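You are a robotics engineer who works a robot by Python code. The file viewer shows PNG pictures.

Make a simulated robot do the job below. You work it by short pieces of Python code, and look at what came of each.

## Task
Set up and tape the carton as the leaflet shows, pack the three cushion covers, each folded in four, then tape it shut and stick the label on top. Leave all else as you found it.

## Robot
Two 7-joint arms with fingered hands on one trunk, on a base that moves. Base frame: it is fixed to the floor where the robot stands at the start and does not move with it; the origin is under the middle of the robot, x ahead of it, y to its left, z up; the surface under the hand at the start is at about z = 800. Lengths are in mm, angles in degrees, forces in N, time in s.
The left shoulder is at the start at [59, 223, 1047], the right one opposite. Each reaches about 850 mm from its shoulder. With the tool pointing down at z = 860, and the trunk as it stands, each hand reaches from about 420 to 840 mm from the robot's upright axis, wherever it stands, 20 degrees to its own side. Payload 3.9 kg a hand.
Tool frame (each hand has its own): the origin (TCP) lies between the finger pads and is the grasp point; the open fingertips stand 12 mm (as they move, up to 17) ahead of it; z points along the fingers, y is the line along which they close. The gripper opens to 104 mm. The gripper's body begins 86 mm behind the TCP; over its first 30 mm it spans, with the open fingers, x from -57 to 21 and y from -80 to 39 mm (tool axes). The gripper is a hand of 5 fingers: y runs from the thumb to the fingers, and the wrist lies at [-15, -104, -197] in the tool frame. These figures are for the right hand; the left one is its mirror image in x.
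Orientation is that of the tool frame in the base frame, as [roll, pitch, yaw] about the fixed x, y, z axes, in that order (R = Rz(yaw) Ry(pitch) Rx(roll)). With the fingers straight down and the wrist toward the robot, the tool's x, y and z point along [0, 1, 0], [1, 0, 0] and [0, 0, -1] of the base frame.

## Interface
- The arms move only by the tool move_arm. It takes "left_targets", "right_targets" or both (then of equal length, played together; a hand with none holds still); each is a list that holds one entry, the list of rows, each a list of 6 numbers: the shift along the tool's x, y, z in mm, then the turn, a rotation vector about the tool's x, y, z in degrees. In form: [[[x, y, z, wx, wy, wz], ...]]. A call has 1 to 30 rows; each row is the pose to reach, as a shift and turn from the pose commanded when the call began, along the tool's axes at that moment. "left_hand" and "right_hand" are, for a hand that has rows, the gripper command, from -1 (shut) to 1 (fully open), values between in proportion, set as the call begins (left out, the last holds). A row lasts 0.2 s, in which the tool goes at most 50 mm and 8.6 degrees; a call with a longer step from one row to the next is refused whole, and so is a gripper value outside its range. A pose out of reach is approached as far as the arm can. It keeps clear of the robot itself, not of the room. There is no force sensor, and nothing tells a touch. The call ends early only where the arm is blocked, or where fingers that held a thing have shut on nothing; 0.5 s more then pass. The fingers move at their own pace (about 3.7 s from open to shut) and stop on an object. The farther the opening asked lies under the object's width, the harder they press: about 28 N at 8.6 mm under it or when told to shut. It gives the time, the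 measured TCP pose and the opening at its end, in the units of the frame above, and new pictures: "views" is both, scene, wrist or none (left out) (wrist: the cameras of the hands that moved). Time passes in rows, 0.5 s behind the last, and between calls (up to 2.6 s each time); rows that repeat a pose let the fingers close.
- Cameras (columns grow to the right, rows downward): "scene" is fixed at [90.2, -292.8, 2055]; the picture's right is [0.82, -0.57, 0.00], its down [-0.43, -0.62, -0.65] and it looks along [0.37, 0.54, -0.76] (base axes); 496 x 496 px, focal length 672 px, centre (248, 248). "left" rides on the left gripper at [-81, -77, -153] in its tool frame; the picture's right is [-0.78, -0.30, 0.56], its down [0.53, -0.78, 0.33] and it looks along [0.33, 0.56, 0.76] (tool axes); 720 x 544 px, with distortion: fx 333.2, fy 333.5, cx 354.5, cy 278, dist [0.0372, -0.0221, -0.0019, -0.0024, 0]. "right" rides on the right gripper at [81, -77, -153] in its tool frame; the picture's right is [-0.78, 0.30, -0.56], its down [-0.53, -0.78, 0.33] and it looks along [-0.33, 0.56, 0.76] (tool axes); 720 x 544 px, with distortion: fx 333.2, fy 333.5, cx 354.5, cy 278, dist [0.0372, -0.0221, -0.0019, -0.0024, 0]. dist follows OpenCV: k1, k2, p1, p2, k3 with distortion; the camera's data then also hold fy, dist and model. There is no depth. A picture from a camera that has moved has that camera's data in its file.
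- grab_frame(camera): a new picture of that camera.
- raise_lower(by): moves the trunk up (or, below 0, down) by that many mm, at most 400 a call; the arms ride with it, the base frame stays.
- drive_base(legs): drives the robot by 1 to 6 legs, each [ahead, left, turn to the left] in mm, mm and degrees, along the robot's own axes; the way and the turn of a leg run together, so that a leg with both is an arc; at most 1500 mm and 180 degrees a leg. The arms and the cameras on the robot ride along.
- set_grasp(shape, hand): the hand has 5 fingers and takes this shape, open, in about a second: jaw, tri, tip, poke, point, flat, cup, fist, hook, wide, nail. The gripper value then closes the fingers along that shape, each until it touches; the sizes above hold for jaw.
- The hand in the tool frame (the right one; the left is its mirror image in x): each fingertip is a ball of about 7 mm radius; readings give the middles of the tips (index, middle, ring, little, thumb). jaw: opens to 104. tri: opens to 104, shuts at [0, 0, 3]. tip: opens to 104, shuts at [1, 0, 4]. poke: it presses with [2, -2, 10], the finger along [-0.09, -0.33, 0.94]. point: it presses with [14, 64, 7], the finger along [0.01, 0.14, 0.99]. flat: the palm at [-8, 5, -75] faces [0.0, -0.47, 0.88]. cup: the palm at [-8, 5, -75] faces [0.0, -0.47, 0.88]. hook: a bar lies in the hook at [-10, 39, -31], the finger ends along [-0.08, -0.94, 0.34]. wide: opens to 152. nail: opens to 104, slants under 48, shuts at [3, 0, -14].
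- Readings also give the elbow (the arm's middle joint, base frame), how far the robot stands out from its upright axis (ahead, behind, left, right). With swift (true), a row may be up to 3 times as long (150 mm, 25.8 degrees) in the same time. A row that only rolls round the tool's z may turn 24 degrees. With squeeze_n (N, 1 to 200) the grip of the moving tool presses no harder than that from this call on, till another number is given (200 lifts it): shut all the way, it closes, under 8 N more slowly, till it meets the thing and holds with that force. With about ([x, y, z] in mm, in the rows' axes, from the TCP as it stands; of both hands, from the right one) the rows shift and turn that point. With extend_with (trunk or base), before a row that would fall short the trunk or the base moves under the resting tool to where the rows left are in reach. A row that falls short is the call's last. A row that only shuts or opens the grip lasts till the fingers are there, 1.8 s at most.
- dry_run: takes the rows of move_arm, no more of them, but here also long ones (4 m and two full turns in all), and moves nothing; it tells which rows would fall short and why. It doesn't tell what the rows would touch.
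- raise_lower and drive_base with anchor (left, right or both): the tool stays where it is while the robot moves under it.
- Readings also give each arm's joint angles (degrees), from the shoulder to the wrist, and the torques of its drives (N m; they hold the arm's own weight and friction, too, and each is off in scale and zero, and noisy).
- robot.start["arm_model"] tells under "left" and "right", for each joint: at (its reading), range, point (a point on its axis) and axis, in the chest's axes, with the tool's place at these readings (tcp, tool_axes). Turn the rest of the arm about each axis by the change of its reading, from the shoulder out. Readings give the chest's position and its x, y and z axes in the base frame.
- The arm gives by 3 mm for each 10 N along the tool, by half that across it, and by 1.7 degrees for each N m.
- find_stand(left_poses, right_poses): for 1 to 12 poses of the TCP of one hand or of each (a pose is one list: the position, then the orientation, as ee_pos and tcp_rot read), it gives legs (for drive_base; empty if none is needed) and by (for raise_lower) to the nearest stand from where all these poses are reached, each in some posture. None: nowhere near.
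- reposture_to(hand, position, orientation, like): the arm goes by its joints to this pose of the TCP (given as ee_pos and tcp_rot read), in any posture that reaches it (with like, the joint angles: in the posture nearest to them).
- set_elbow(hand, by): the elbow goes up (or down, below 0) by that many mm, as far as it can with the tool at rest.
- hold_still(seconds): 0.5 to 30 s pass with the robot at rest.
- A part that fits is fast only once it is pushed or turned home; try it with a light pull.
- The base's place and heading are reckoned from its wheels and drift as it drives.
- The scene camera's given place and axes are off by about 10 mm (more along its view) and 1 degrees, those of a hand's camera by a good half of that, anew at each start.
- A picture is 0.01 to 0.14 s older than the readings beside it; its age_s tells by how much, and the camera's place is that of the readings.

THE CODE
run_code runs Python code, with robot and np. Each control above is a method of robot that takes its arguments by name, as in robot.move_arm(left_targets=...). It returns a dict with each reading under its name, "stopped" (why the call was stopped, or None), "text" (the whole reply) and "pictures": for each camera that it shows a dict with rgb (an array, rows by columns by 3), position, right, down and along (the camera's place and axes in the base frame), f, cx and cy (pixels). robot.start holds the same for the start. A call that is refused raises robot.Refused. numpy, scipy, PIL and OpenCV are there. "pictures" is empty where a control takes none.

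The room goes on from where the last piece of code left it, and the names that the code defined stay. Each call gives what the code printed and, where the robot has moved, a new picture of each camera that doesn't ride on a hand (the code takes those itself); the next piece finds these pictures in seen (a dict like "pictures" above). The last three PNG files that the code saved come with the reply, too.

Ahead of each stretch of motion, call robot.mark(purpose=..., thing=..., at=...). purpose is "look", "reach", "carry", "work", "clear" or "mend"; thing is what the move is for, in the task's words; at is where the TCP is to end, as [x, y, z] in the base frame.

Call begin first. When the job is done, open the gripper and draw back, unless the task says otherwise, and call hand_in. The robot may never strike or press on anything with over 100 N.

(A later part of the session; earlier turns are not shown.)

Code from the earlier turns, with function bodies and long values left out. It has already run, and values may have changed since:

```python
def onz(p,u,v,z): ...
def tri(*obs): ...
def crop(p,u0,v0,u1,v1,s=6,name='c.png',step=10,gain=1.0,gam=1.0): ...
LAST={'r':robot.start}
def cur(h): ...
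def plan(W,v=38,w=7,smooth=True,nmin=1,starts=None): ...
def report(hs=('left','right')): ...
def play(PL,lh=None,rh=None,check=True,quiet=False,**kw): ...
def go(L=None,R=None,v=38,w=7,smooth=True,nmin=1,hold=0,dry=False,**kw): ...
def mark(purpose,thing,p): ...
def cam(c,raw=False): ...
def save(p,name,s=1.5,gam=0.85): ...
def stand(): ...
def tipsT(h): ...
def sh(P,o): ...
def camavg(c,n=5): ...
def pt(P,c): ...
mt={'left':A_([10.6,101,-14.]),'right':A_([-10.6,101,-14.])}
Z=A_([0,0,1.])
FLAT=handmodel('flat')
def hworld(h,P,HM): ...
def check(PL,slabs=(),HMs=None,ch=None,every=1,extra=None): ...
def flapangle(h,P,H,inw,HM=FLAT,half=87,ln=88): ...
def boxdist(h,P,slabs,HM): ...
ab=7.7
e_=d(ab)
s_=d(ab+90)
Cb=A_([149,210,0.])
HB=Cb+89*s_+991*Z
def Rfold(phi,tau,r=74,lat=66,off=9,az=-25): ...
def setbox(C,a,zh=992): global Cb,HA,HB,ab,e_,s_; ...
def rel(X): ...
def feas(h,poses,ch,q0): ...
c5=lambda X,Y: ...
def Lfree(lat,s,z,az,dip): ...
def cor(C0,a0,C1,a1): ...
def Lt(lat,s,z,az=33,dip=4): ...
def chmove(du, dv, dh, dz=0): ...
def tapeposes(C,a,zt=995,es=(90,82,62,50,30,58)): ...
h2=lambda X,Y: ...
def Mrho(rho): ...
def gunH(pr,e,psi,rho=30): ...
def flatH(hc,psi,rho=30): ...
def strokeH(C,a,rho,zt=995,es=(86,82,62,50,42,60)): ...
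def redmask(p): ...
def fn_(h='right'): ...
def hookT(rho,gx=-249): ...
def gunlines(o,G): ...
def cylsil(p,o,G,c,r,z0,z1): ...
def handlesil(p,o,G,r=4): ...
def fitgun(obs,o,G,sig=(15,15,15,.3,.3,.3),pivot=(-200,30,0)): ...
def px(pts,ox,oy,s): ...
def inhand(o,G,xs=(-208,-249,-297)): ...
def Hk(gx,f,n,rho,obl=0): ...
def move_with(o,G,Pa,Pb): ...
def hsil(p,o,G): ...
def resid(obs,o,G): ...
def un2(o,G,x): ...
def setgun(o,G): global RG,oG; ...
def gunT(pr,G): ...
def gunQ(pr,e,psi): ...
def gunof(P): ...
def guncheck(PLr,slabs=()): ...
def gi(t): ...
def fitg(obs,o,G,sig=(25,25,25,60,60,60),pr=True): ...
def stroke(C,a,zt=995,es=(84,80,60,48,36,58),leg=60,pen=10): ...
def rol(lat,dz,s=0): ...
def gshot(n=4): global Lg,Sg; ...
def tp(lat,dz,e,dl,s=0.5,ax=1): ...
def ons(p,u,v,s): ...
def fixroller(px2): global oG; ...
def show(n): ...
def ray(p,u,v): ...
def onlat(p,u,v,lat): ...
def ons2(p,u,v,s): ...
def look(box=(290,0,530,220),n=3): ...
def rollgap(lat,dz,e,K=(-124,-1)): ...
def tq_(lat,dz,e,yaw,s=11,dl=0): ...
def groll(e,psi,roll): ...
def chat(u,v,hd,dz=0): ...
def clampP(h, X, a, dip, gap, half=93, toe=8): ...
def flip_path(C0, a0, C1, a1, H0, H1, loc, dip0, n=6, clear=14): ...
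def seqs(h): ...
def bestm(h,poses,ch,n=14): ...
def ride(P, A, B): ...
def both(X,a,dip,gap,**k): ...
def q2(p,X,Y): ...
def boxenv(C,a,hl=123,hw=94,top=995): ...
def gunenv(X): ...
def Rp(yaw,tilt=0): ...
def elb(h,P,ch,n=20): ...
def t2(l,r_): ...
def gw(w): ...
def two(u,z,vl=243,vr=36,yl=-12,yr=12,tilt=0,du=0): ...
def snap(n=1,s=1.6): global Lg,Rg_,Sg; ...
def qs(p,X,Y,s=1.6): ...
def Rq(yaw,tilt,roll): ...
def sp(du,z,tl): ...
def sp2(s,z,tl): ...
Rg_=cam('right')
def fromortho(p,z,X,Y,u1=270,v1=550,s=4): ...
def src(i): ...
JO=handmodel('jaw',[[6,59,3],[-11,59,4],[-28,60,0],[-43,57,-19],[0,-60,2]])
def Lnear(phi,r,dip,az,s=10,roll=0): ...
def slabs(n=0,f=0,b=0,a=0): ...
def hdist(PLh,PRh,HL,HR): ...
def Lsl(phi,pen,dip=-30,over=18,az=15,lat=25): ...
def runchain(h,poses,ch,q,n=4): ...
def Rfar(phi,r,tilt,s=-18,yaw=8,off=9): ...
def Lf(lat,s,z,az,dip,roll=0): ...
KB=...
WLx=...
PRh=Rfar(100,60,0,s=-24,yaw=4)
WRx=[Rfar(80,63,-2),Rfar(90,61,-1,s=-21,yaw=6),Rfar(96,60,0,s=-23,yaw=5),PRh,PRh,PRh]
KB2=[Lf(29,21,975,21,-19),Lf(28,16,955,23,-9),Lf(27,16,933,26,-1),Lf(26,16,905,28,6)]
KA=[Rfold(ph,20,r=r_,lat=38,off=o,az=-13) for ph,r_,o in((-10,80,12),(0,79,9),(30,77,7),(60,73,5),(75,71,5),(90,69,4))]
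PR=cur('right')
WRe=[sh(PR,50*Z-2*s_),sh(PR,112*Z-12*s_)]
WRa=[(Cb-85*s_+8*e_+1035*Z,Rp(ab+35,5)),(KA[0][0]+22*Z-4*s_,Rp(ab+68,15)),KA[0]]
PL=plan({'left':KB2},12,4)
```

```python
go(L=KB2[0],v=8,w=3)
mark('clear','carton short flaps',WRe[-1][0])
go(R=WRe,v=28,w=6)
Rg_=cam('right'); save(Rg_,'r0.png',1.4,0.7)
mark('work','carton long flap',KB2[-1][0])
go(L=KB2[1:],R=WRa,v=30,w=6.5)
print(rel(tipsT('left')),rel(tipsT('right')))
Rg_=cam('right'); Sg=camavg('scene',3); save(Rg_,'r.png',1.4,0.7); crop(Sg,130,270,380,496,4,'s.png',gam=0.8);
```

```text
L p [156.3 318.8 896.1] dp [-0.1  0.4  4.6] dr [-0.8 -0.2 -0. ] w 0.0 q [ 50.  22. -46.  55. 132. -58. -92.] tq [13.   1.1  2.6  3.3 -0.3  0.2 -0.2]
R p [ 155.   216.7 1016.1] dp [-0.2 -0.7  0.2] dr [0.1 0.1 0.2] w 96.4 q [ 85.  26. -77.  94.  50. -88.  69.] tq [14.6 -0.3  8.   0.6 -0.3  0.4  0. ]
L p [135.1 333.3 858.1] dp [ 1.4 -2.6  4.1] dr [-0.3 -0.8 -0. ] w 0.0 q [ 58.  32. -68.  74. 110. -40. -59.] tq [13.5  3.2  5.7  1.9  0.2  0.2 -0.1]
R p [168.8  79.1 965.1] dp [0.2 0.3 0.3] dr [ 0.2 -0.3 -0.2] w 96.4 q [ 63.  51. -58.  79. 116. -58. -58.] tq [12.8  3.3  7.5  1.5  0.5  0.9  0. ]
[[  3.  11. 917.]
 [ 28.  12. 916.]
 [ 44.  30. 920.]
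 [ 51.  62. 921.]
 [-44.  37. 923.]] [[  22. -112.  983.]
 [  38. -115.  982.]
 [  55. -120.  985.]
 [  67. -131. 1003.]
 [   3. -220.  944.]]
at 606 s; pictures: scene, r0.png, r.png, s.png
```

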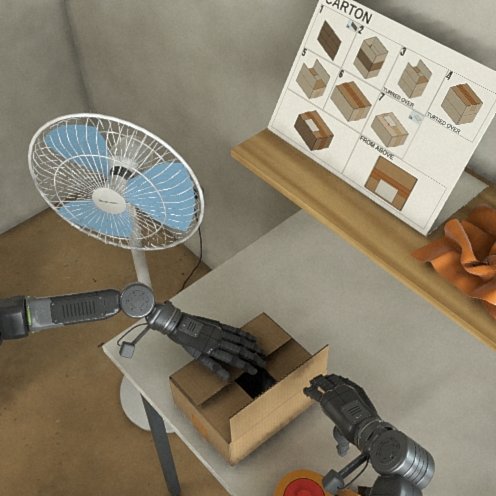

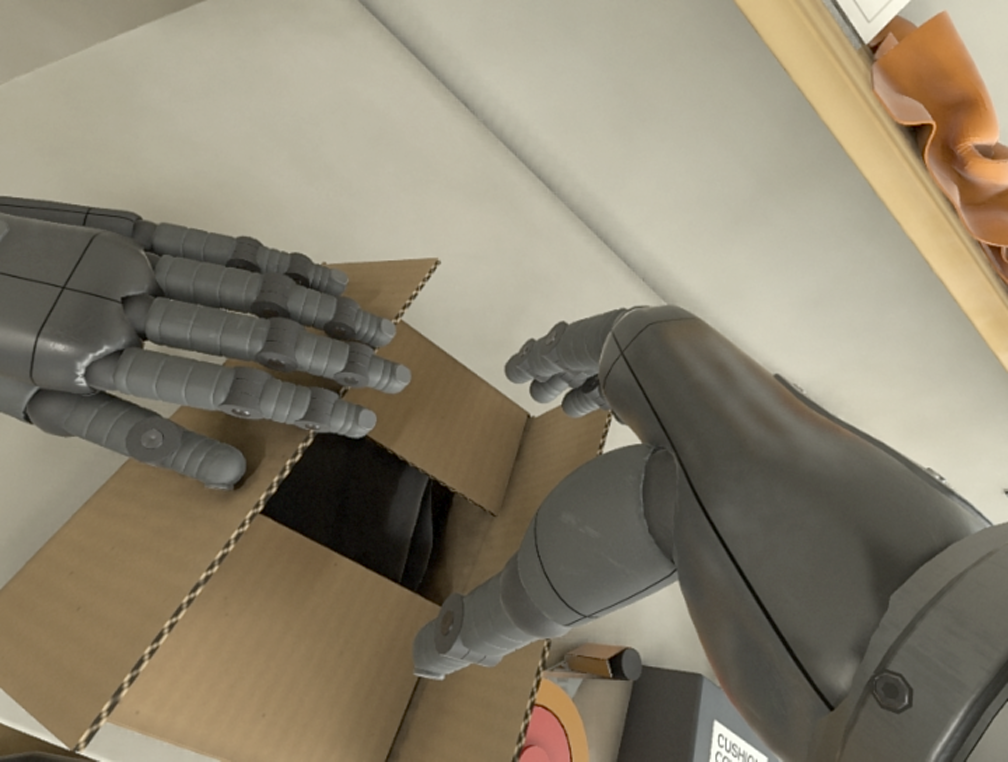

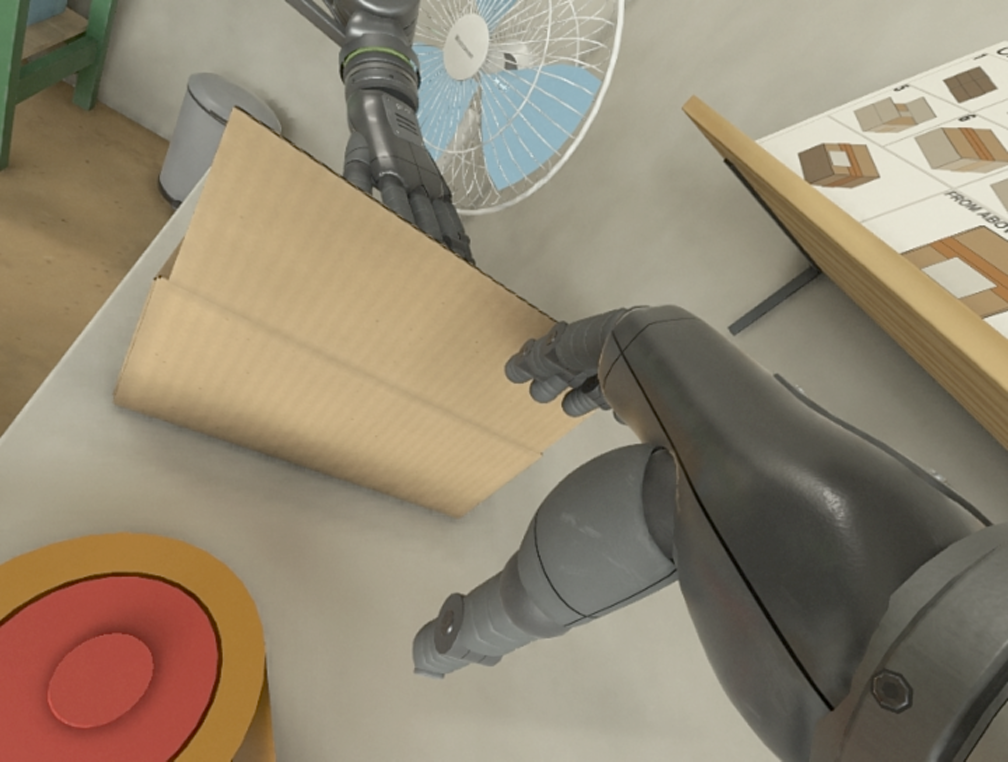

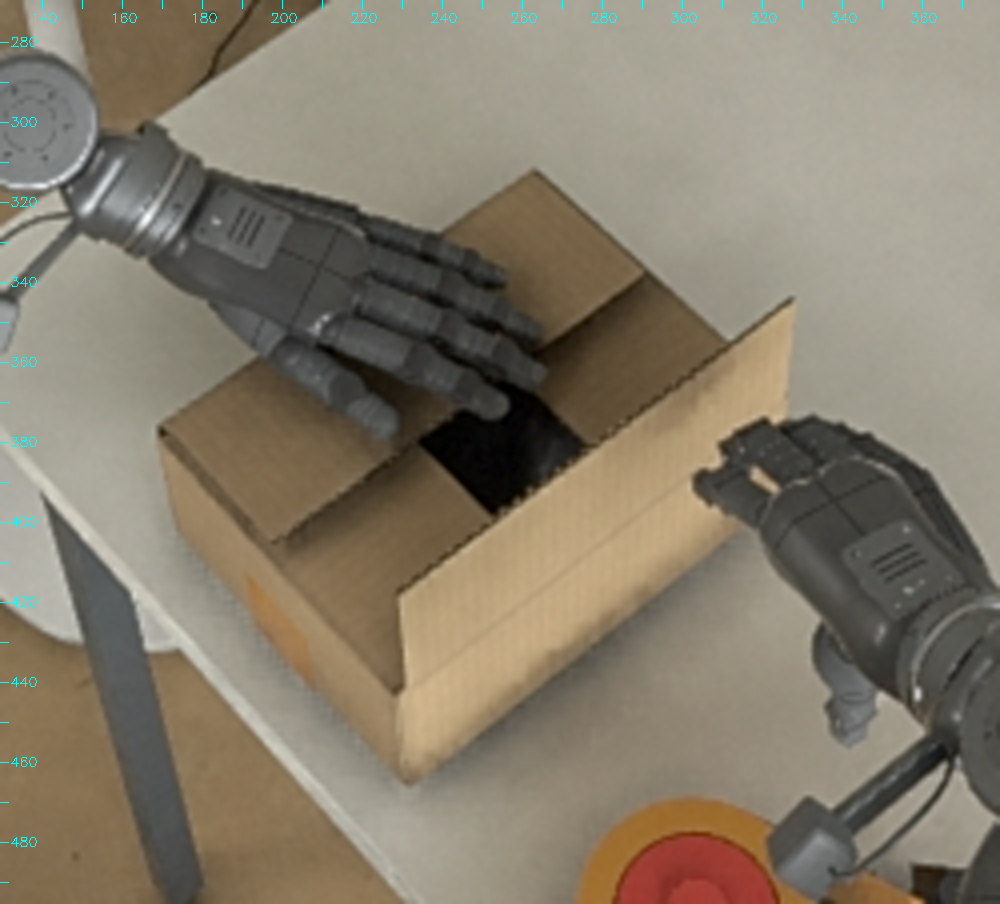

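```python
def sc(X,Y,u0=130,v0=270,k=4): return (Sg,u0+(X+.5)/k-.5,v0+(Y+.5)/k-.5)
qr=lambda x,y: qs(Rg_,x,y,1.4)
print('A top near',tri(qr(235,107),sc(401,594)),'hinge NR',tri(qr(158,279),sc(399,692)),'bottom NR',tri(qr(114,402),sc(411,785)),'bottom FR',onz(*qr(458,518),801).round(1),'hinge FR',onz(*qr(542,454),903).round(1))
print('A top far',onz(*sc(794,298),993).round(1),'NL',onz(*sc(160,429),905).round(1),'FL',onz(*sc(534,169),905).round(1),'B edge',onz(*sc(275,541),912).round(1),onz(*sc(646,273),912).round(1))
crop(Sg,160,360,250,470,9,'c.png',gam=0.7);
```

```text
A top near (array([ 36.5, 180. , 996.7]), [0.1, 0.1]) hinge NR (array([ 31.9, 182.5, 904.1]), [0.3, 0.3]) bottom NR (array([ 32., 180., 808.]), [0.1, 0.1]) bottom FR [272.3 171.9 801. ] hinge FR [274.1 173.1 903. ]
A top far [269.2 171.5 993. ] NL [ 34.7 363.5 905. ] FL [273.2 354.2 905. ] B edge [ 36.1 275.5 912. ] [267.7 265.  912. ]
at 606 s; pictures: c.png
```

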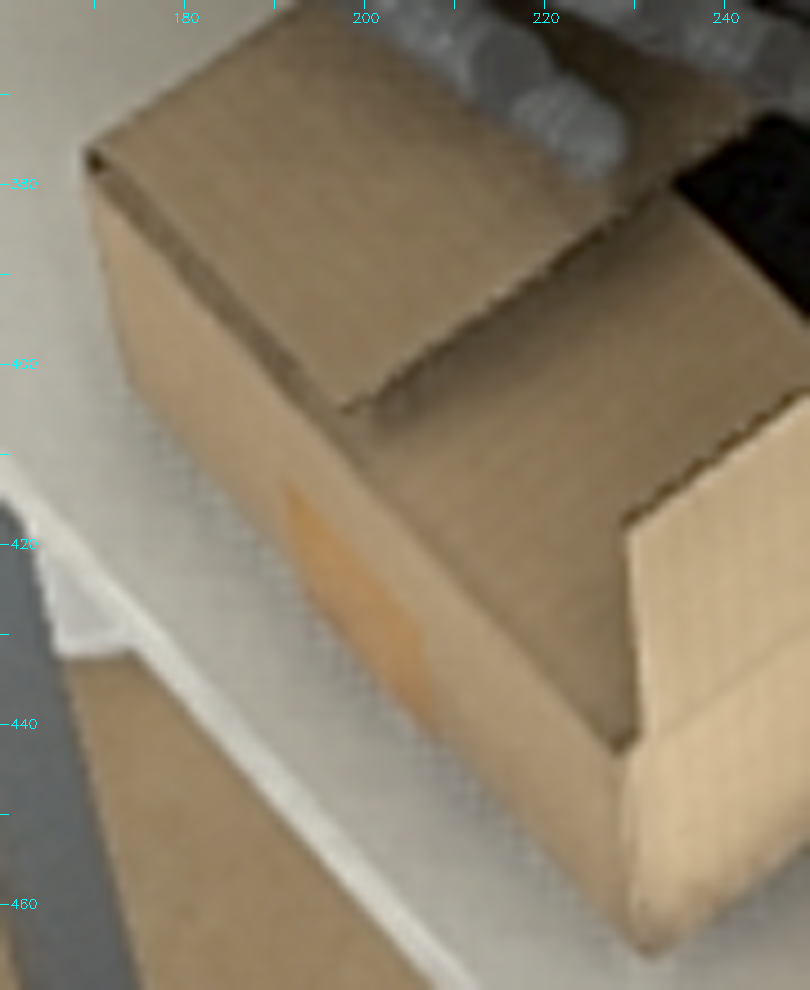

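```python
setbox([153,268],-2.2,905)
KA=[Rfold(ph,20,r=r_,lat=38,off=o,az=-13) for ph,r_,o in((-5,79,12),(3,78,9),(25,77,7),(48,75,6))]
Lp=sh(cur('left'),-6*Z)
mark('work','carton long flap',KA[-1][0])
go(R=KA[0],L=Lp,v=14)
go(R=KA[1:],v=10,w=4); report(['left'])
print(rel(tipsT('left')),rel(tipsT('right')))
Rg_=cam('right'); Sg=camavg('scene',3); save(Rg_,'r.png',1.4,0.7); crop(Sg,130,270,380,496,4,'s.png',gam=0.8);
```

```text
L p [135.1 333.4 851.7] dp [ 1.4 -2.5  3.7] dr [-0.3 -0.8 -0. ] w 96.0 q [ 57.  32. -67.  73. 110. -40. -60.] tq [14.4  2.5  5.1  1.8  0.1  0.2  0.1]
R p [161.6 107.5 966.1] dp [0.3 0.5 0.3] dr [ 0.2 -0.1  0.2] w 96.4 q [ 64.  50. -59.  83. 113. -54. -52.] tq [12.5  3.   8.2  1.8  0.6  0.9 -0.1]
R p [164.3 176.7 945.7] dp [ 0.2 -0.8  2.9] dr [ 0.8 -0.3  0.1] w 104.0 q [ 64.  42. -64.  81. 107. -48. -47.] tq [11.6  0.6  5.2  2.8  0.4  0.7 -0.1]
L p [135.1 334.4 851.5] dp [ 1.3 -1.5  3.5] dr [-0.3 -0.6  0.3] w 96.0 q [ 58.  32. -69.  73. 111. -40. -60.] tq [14.5  1.5  4.8  3.   0.3  0.1 -0. ]
[[  8.  -9. 912.]
 [ 33.  -8. 910.]
 [ 46.  12. 908.]
 [ 55.  44. 916.]
 [-40.  16. 917.]] [[  22.  -33.  965.]
 [  38.  -39.  963.]
 [  55.  -44.  966.]
 [  67.  -55.  984.]
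 [   4. -144.  924.]]
at 611 s; pictures: scene, r.png, s.png
```

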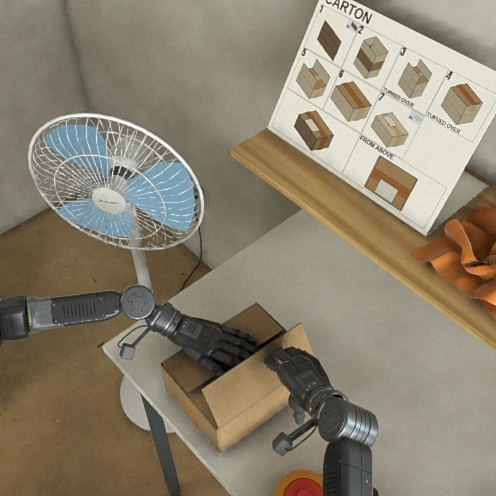

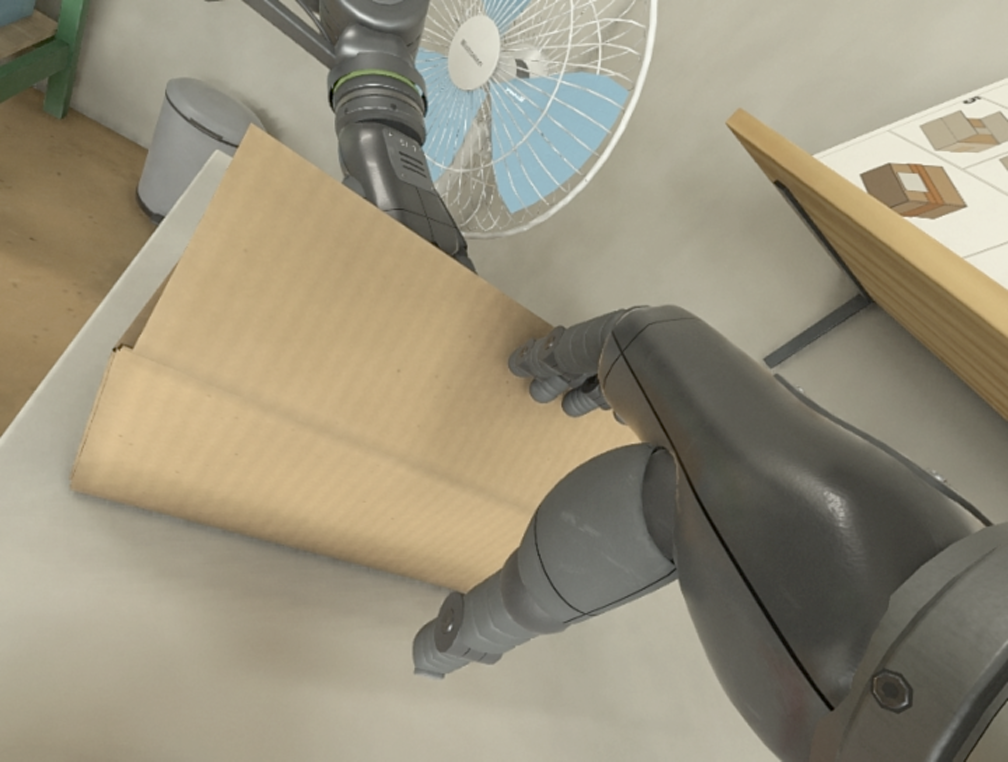

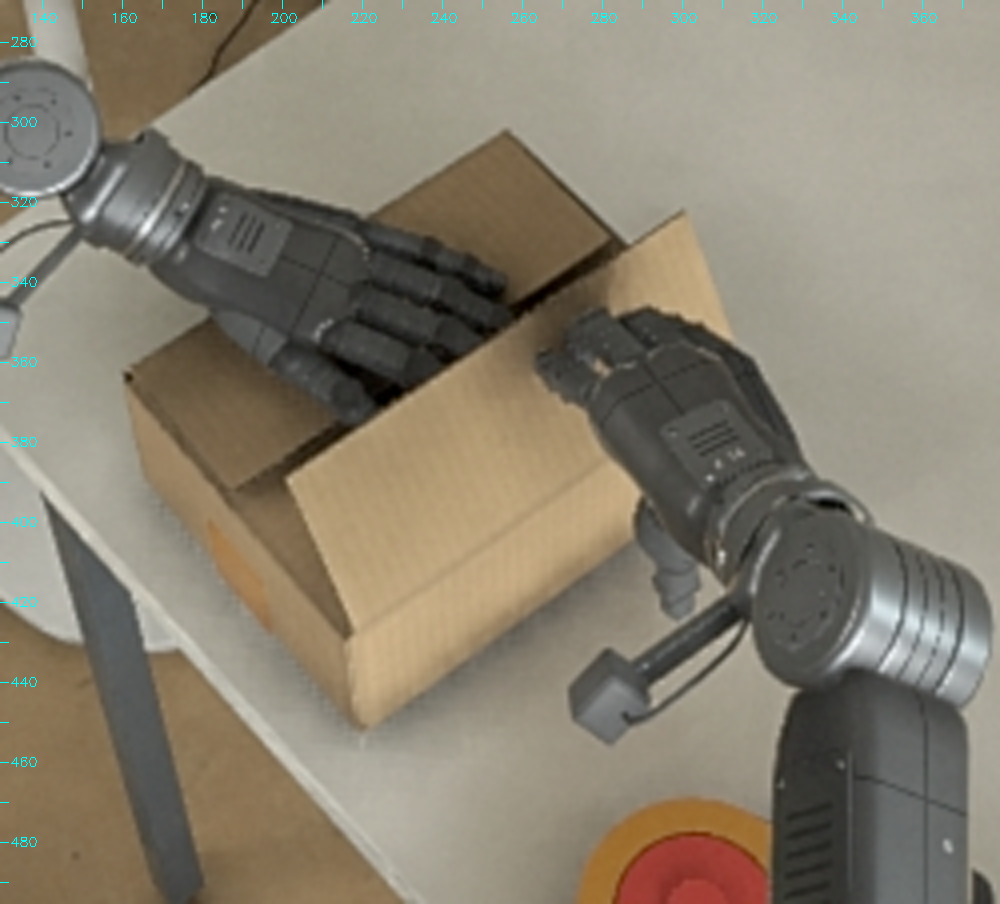

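```python
print('A top near',tri(qr(251,124),sc(287,480)),'hinge NR',tri(qr(116,349),sc(349,637)),'bottom NR',tri(qr(71,489),sc(364,729)))
print('A top far',onz(*sc(683,211),982).round(1),'NL',onz(*sc(127,372),905).round(1),'FL',onz(*sc(507,130),905).round(1),'B edge',onz(*sc(238,488),900).round(1),onz(*sc(612,238),900).round(1),'bottom',onz(*qr(468,590),801).round(1))
print(LAST['r']['left_fingertips'],LAST['r']['right_fingertips'])
Lg=cam('left'); save(Lg,'l.png',1.4,0.7)
```

```text
A top near (array([ 40.2, 262.4, 982.8]), [0.9, 0.9]) hinge NR (array([ 32.6, 218.3, 904. ]), [0.2, 0.2]) bottom NR (array([ 33.6, 216.7, 806.8]), [0.4, 0.4])
A top far [271.6 246.2 982. ] NL [ 42.2 400.1 905. ] FL [279.9 382.5 905. ] B edge [ 44. 315. 900.] [275.6 297.7 900. ] bottom [259.6 202.9 801. ]
[[-11.3, 96.0, -25.0], [11.2, 105.7, -18.8], [32.1, 94.8, -21.7], [55.2, 76.1, -37.8], [-40.8, 56.7, -47.6]] [[5.8, 60.9, 2.1], [-10.7, 58.3, 3.9], [-28.5, 58.3, 0.1], [-43.2, 57.1, -18.8], [-1.0, -58.3, 1.4]]
at 611 s; pictures: l.png
```

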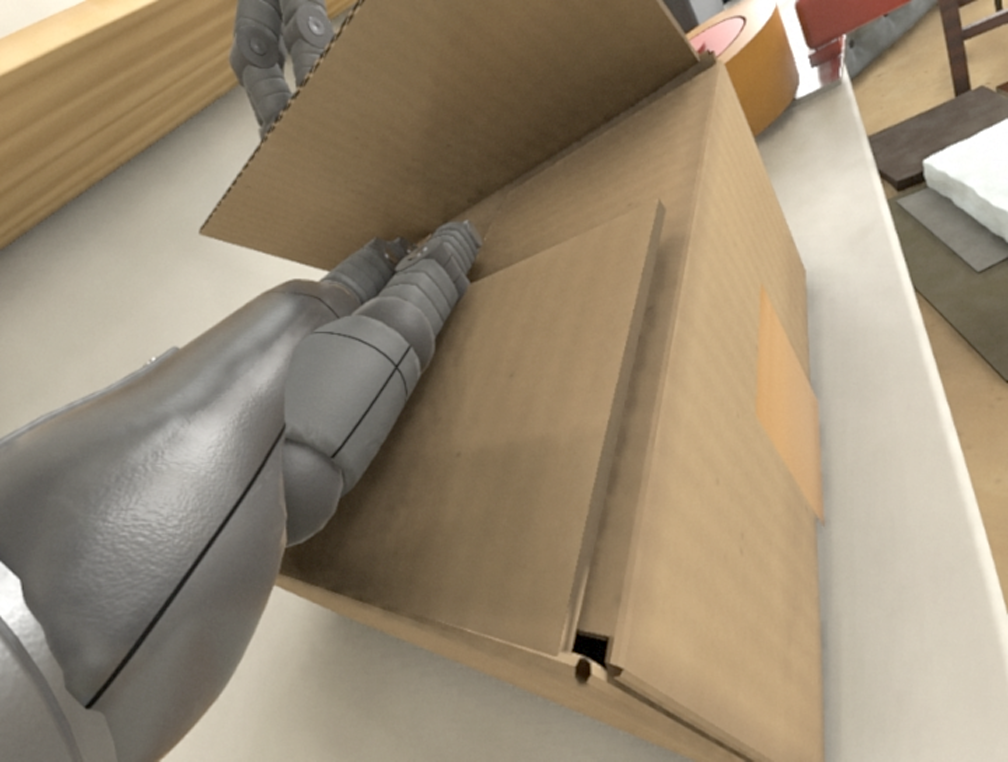

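```python
setbox([157.5,299.5],-4.1,905)
print(rel(tipsT('left')),rel(tipsT('right')), rel(pt(cur('left'),mt['left'])), rel(pt(cur('right'),[-11,59,3.5])))
WL=[Lf(32,-30,932,30,5),Lf(32,-16,960,30,5),Lf(33,8,984,30,7),Lf(36,62,985,30,12),Lf(40,116,940,30,17),Lf(42,108,884,29,20),Lf(42,101,880,29,20)]
PL=plan({'left':WL},26,6); PL['right']=[cur('right')]*len(PL['left']); check(PL,slabs(None,None,None,30))
print([round(boxdist('left',P,slabs(None,None,47,30),FLAT)[0]) for P in PL['left']])
print([flapangle('left',P,HB,-s_,half=117) for P in PL['left'][:6]])
```

```text
[[  6. -40. 912.]
 [ 31. -38. 910.]
 [ 43. -18. 908.]
 [ 51.  14. 916.]
 [-42. -17. 917.]] [[  21.  -64.  965.]
 [  37.  -69.  963.]
 [  54.  -74.  966.]
 [  67.  -84.  984.]
 [   6. -175.  924.]] [ 28. -36. 899.] [ 37. -68. 960.]
left n 13 ikerr 0 marg 48 q [ 65.  32. -63.  51. 108. -64. -70.] {'table': (73, 'fing', 12), 'fan': (78, 'wrist', 11), 'box': (0, 'fing', 12)}
right n 13 ikerr 0 marg 58 q [ 63.  40. -61.  81. 104. -50. -45.] {'table': (113, 'thumb', 0), 'gun': (82, 'thumb', 0), 'box': (-3, 'fing', 12)}
hands 25 1
[-14, -9, -5, 8, 14, 16, 30, 39, 43, 36, 17, 7, -1]
[(85, 75, 'fing'), (67, 78, 'fing'), (50, 87, 'fing'), (34, 90, 'fing'), None, (27, 90, 'fing')]
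at 611 s; pictures: none, as the robot has not moved
```

```python
Re=Rfold(13,20,r=78,lat=38,off=10,az=-13)
mark('mend','carton, braced at its left wall',WL[-1][0])
go(R=Re,v=10)
go(L=WL[:-1],v=26,w=6)
print(rel(tipsT('left')),rel(tipsT('right')))
Rg_=cam('right'); Lg=cam('left'); Sg=camavg('scene',3); save(Rg_,'r.png',1.4,0.7); save(Lg,'l.png',1.4,0.7); crop(Sg,100,250,350,476,4,'s.png',gam=0.8);
```

```text
R p [162.3 164.7 966.8] dp [-0.1 -0.2  0.4] dr [ 0.3 -0.1  0.1] w 103.0 q [ 66.  44. -64.  85. 106. -48. -42.] tq [13.4  2.2  8.3  1.8  0.6  0.9 -0.1]
L p [157.1 489.6 859.2] dp [0.8 0.9 3.3] dr [-0.7 -0.4  0.3] w 0.0 q [ 68.  34. -68.  52. 113. -63. -71.] tq [14.8  0.2  4.5  2.4  0.4  0.1 -0.1]
[[ 22. 103. 902.]
 [ 45. 106. 894.]
 [ 59. 126. 898.]
 [ 67. 158. 903.]
 [-26. 127. 915.]] [[  20.  -83.  980.]
 [  36.  -81.  983.]
 [  54.  -86.  987.]
 [  66.  -97. 1004.]
 [   2. -186.  945.]]
at 615 s; pictures: scene, r.png, l.png, s.png
```

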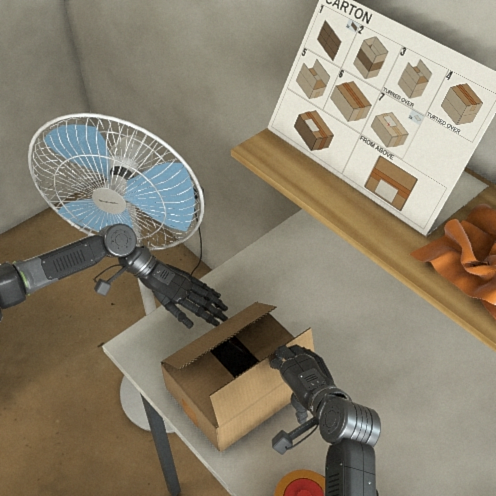

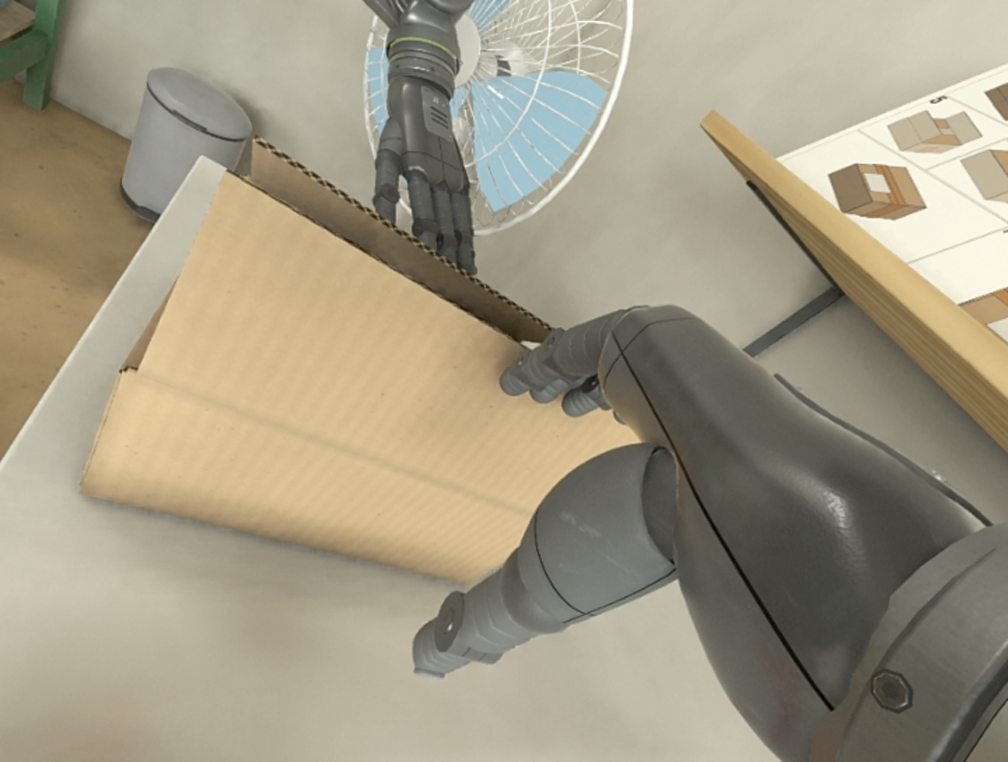

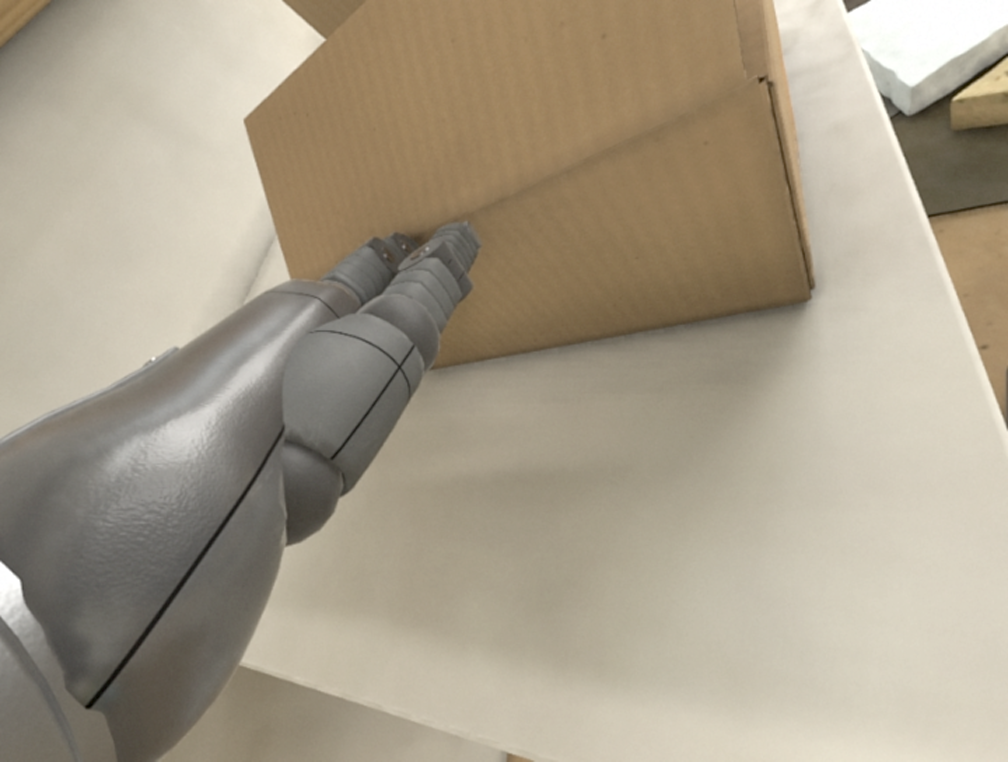

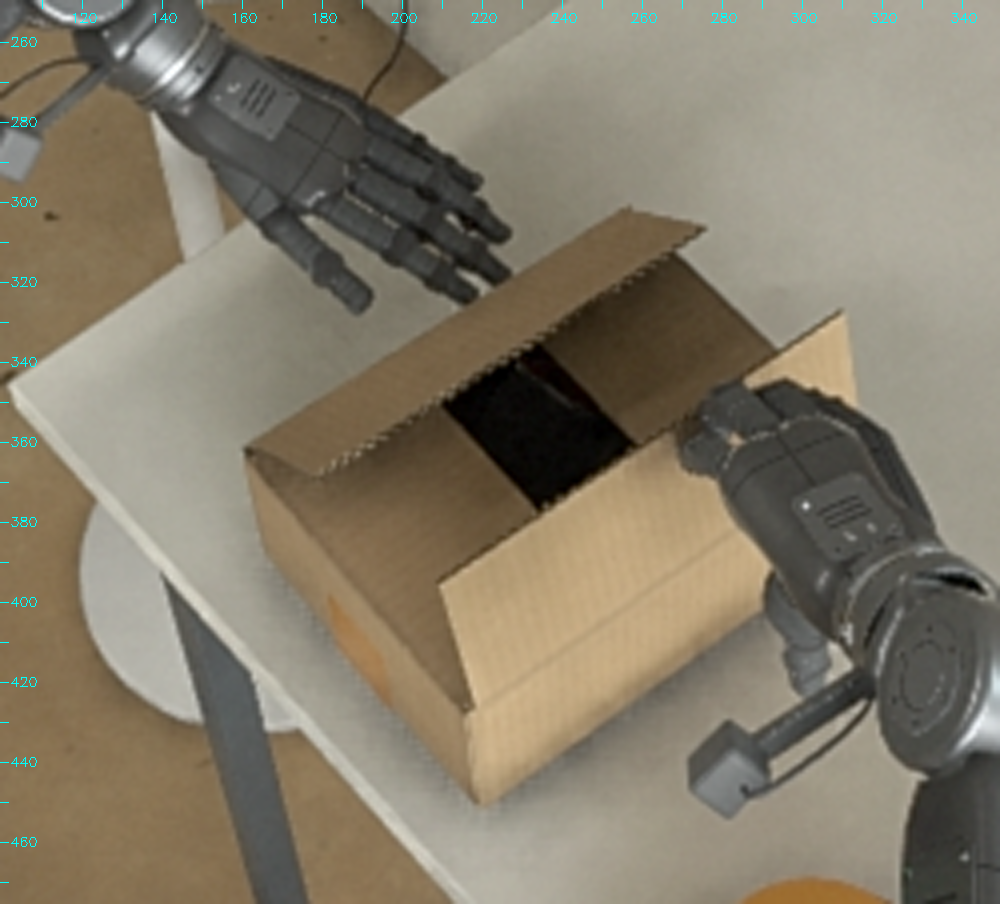

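```python
import inspect
snap()
print(rel(tipsT('left'))); print(rel(tipsT('right'))); print(stand())
print(len(SRC) if 'SRC' in globals() else None)
```

```text
[[ 22. 103. 902.]
 [ 45. 106. 894.]
 [ 59. 126. 898.]
 [ 67. 158. 903.]
 [-26. 127. 915.]]
[[  20.  -83.  980.]
 [  36.  -81.  983.]
 [  54.  -86.  987.]
 [  66.  -97. 1004.]
 [   2. -186.  945.]]
(array([-409.5,  208.1]), np.float64(7.9))
None
at 615 s; pictures: l.png, r.png, s.png
```

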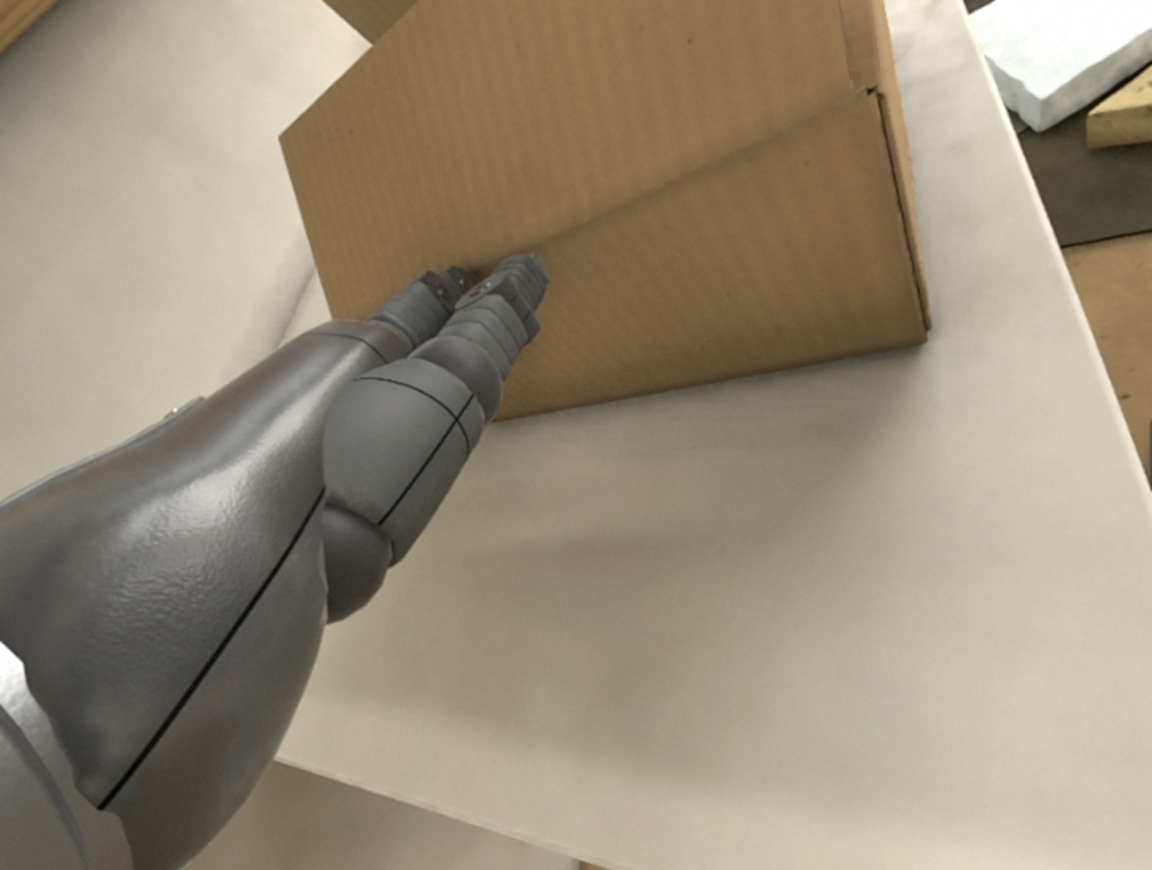

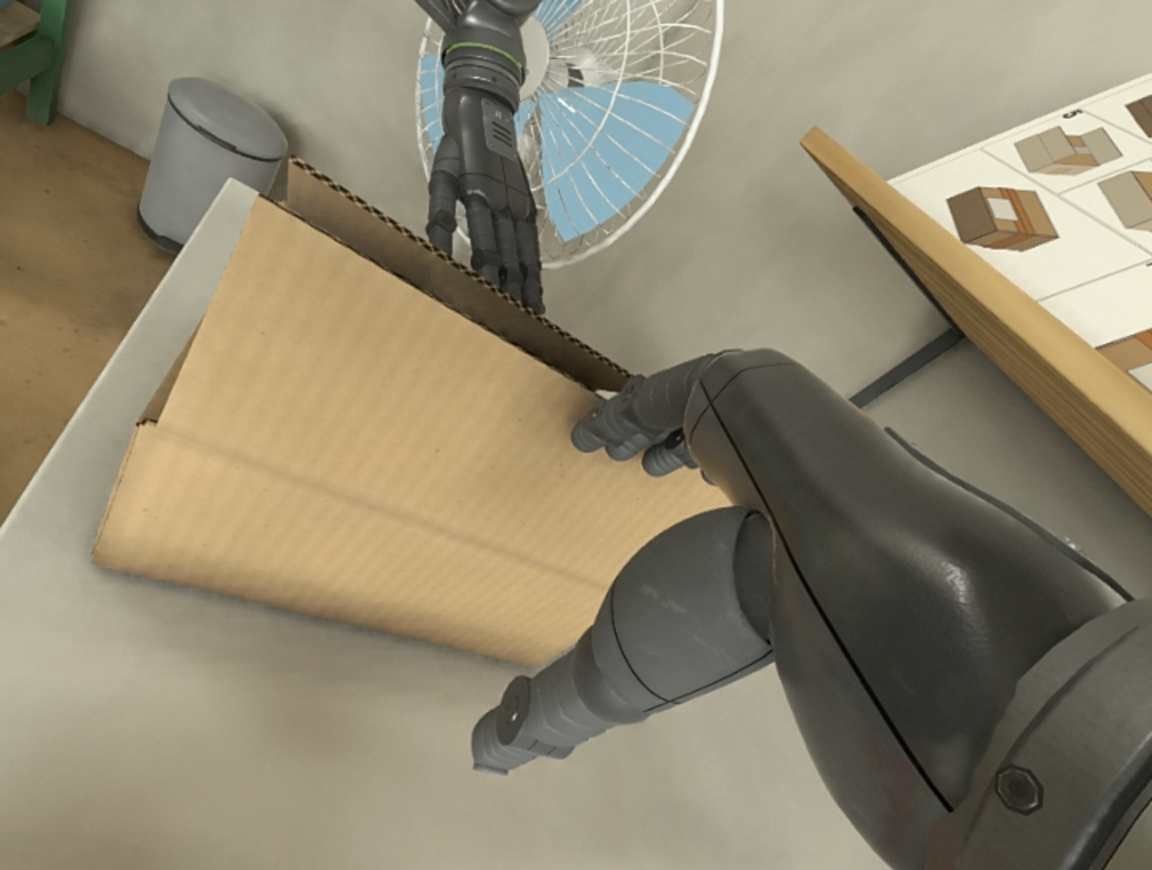

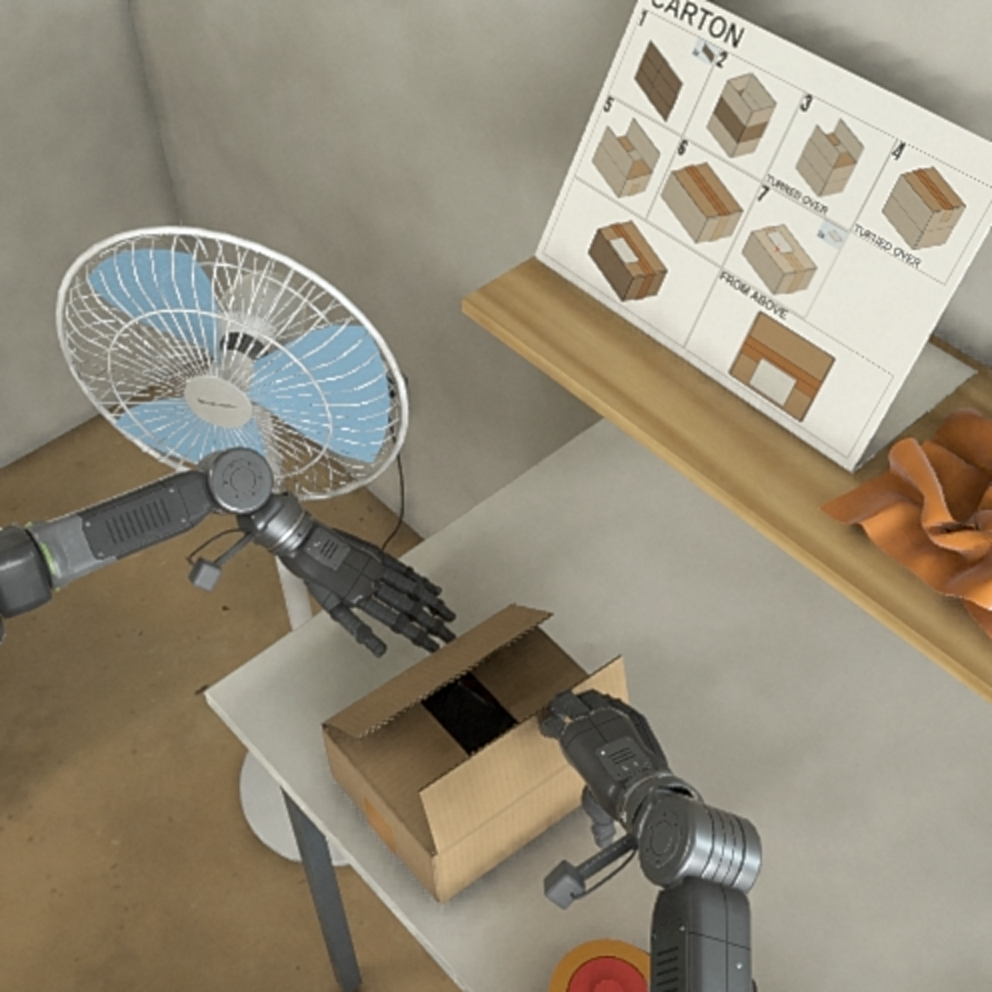

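```python
Pb=Lf(42,103,871,29,20)
arc=[Rfold(ph,20,r=r_,lat=38,off=o,az=-13) for ph,r_,o in((24,78,9),(36,77,7),(48,75,6),(60,73,5))]
PL=plan({'left':[Pb]},v=10); nL=len(PL['left'])
PR=plan({'right':arc},v=11)['right']
PL={'left':PL['left']+[Pb]*len(PR),'right':[cur('right')]*nL+PR}
PL={h:PL[h][1:] for h in PL} if nL>2 else PL
check(PL)
mark('work','long top flap',arc[-1][0])
play(PL)
print(rel(tipsT('left'))); print(rel(tipsT('right')))
snap()
```

```text
left n 9 ikerr 0 marg 48 q [ 65.  32. -64.  50. 108. -63. -72.] {'table': (64, 'fing', 1), 'fan': (80, 'wrist', 0)}
right n 9 ikerr 0 marg 59 q [ 64.  36. -65.  80.  99. -44. -39.] {'table': (100, 'thumb', 8), 'gun': (94, 'thumb', 0)}
hands 131 8
L p [158.8 482.5 855.4] dp [ 2.9 -1.2 12.5] dr [-3.5 -1.5  0.8] w 0.0 q [ 66.  33. -66.  50. 114. -62. -73.] tq [ 7.9  0.6 -1.3  1.2 -2.2 -0.9 -0.5]
R p [165.5 217.3 932.5] dp [-0.7 -0.4  3.6] dr [ 0.6 -0.4 -0.2] w 100.7 q [ 66.  37. -68.  81. 102. -42. -40.] tq [12.3  0.   5.9  3.   0.4  0.8 -0. ]
[[ 23.  98. 904.]
 [ 47. 102. 896.]
 [ 61. 121. 899.]
 [ 68. 152. 903.]
 [-25. 123. 913.]]
[[  21.  -28.  950.]
 [  38.  -30.  950.]
 [  54.  -35.  953.]
 [  66.  -46.  970.]
 [   3. -134.  911.]]
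at 617 s; pictures: scene, l.png, r.png, s.png
```

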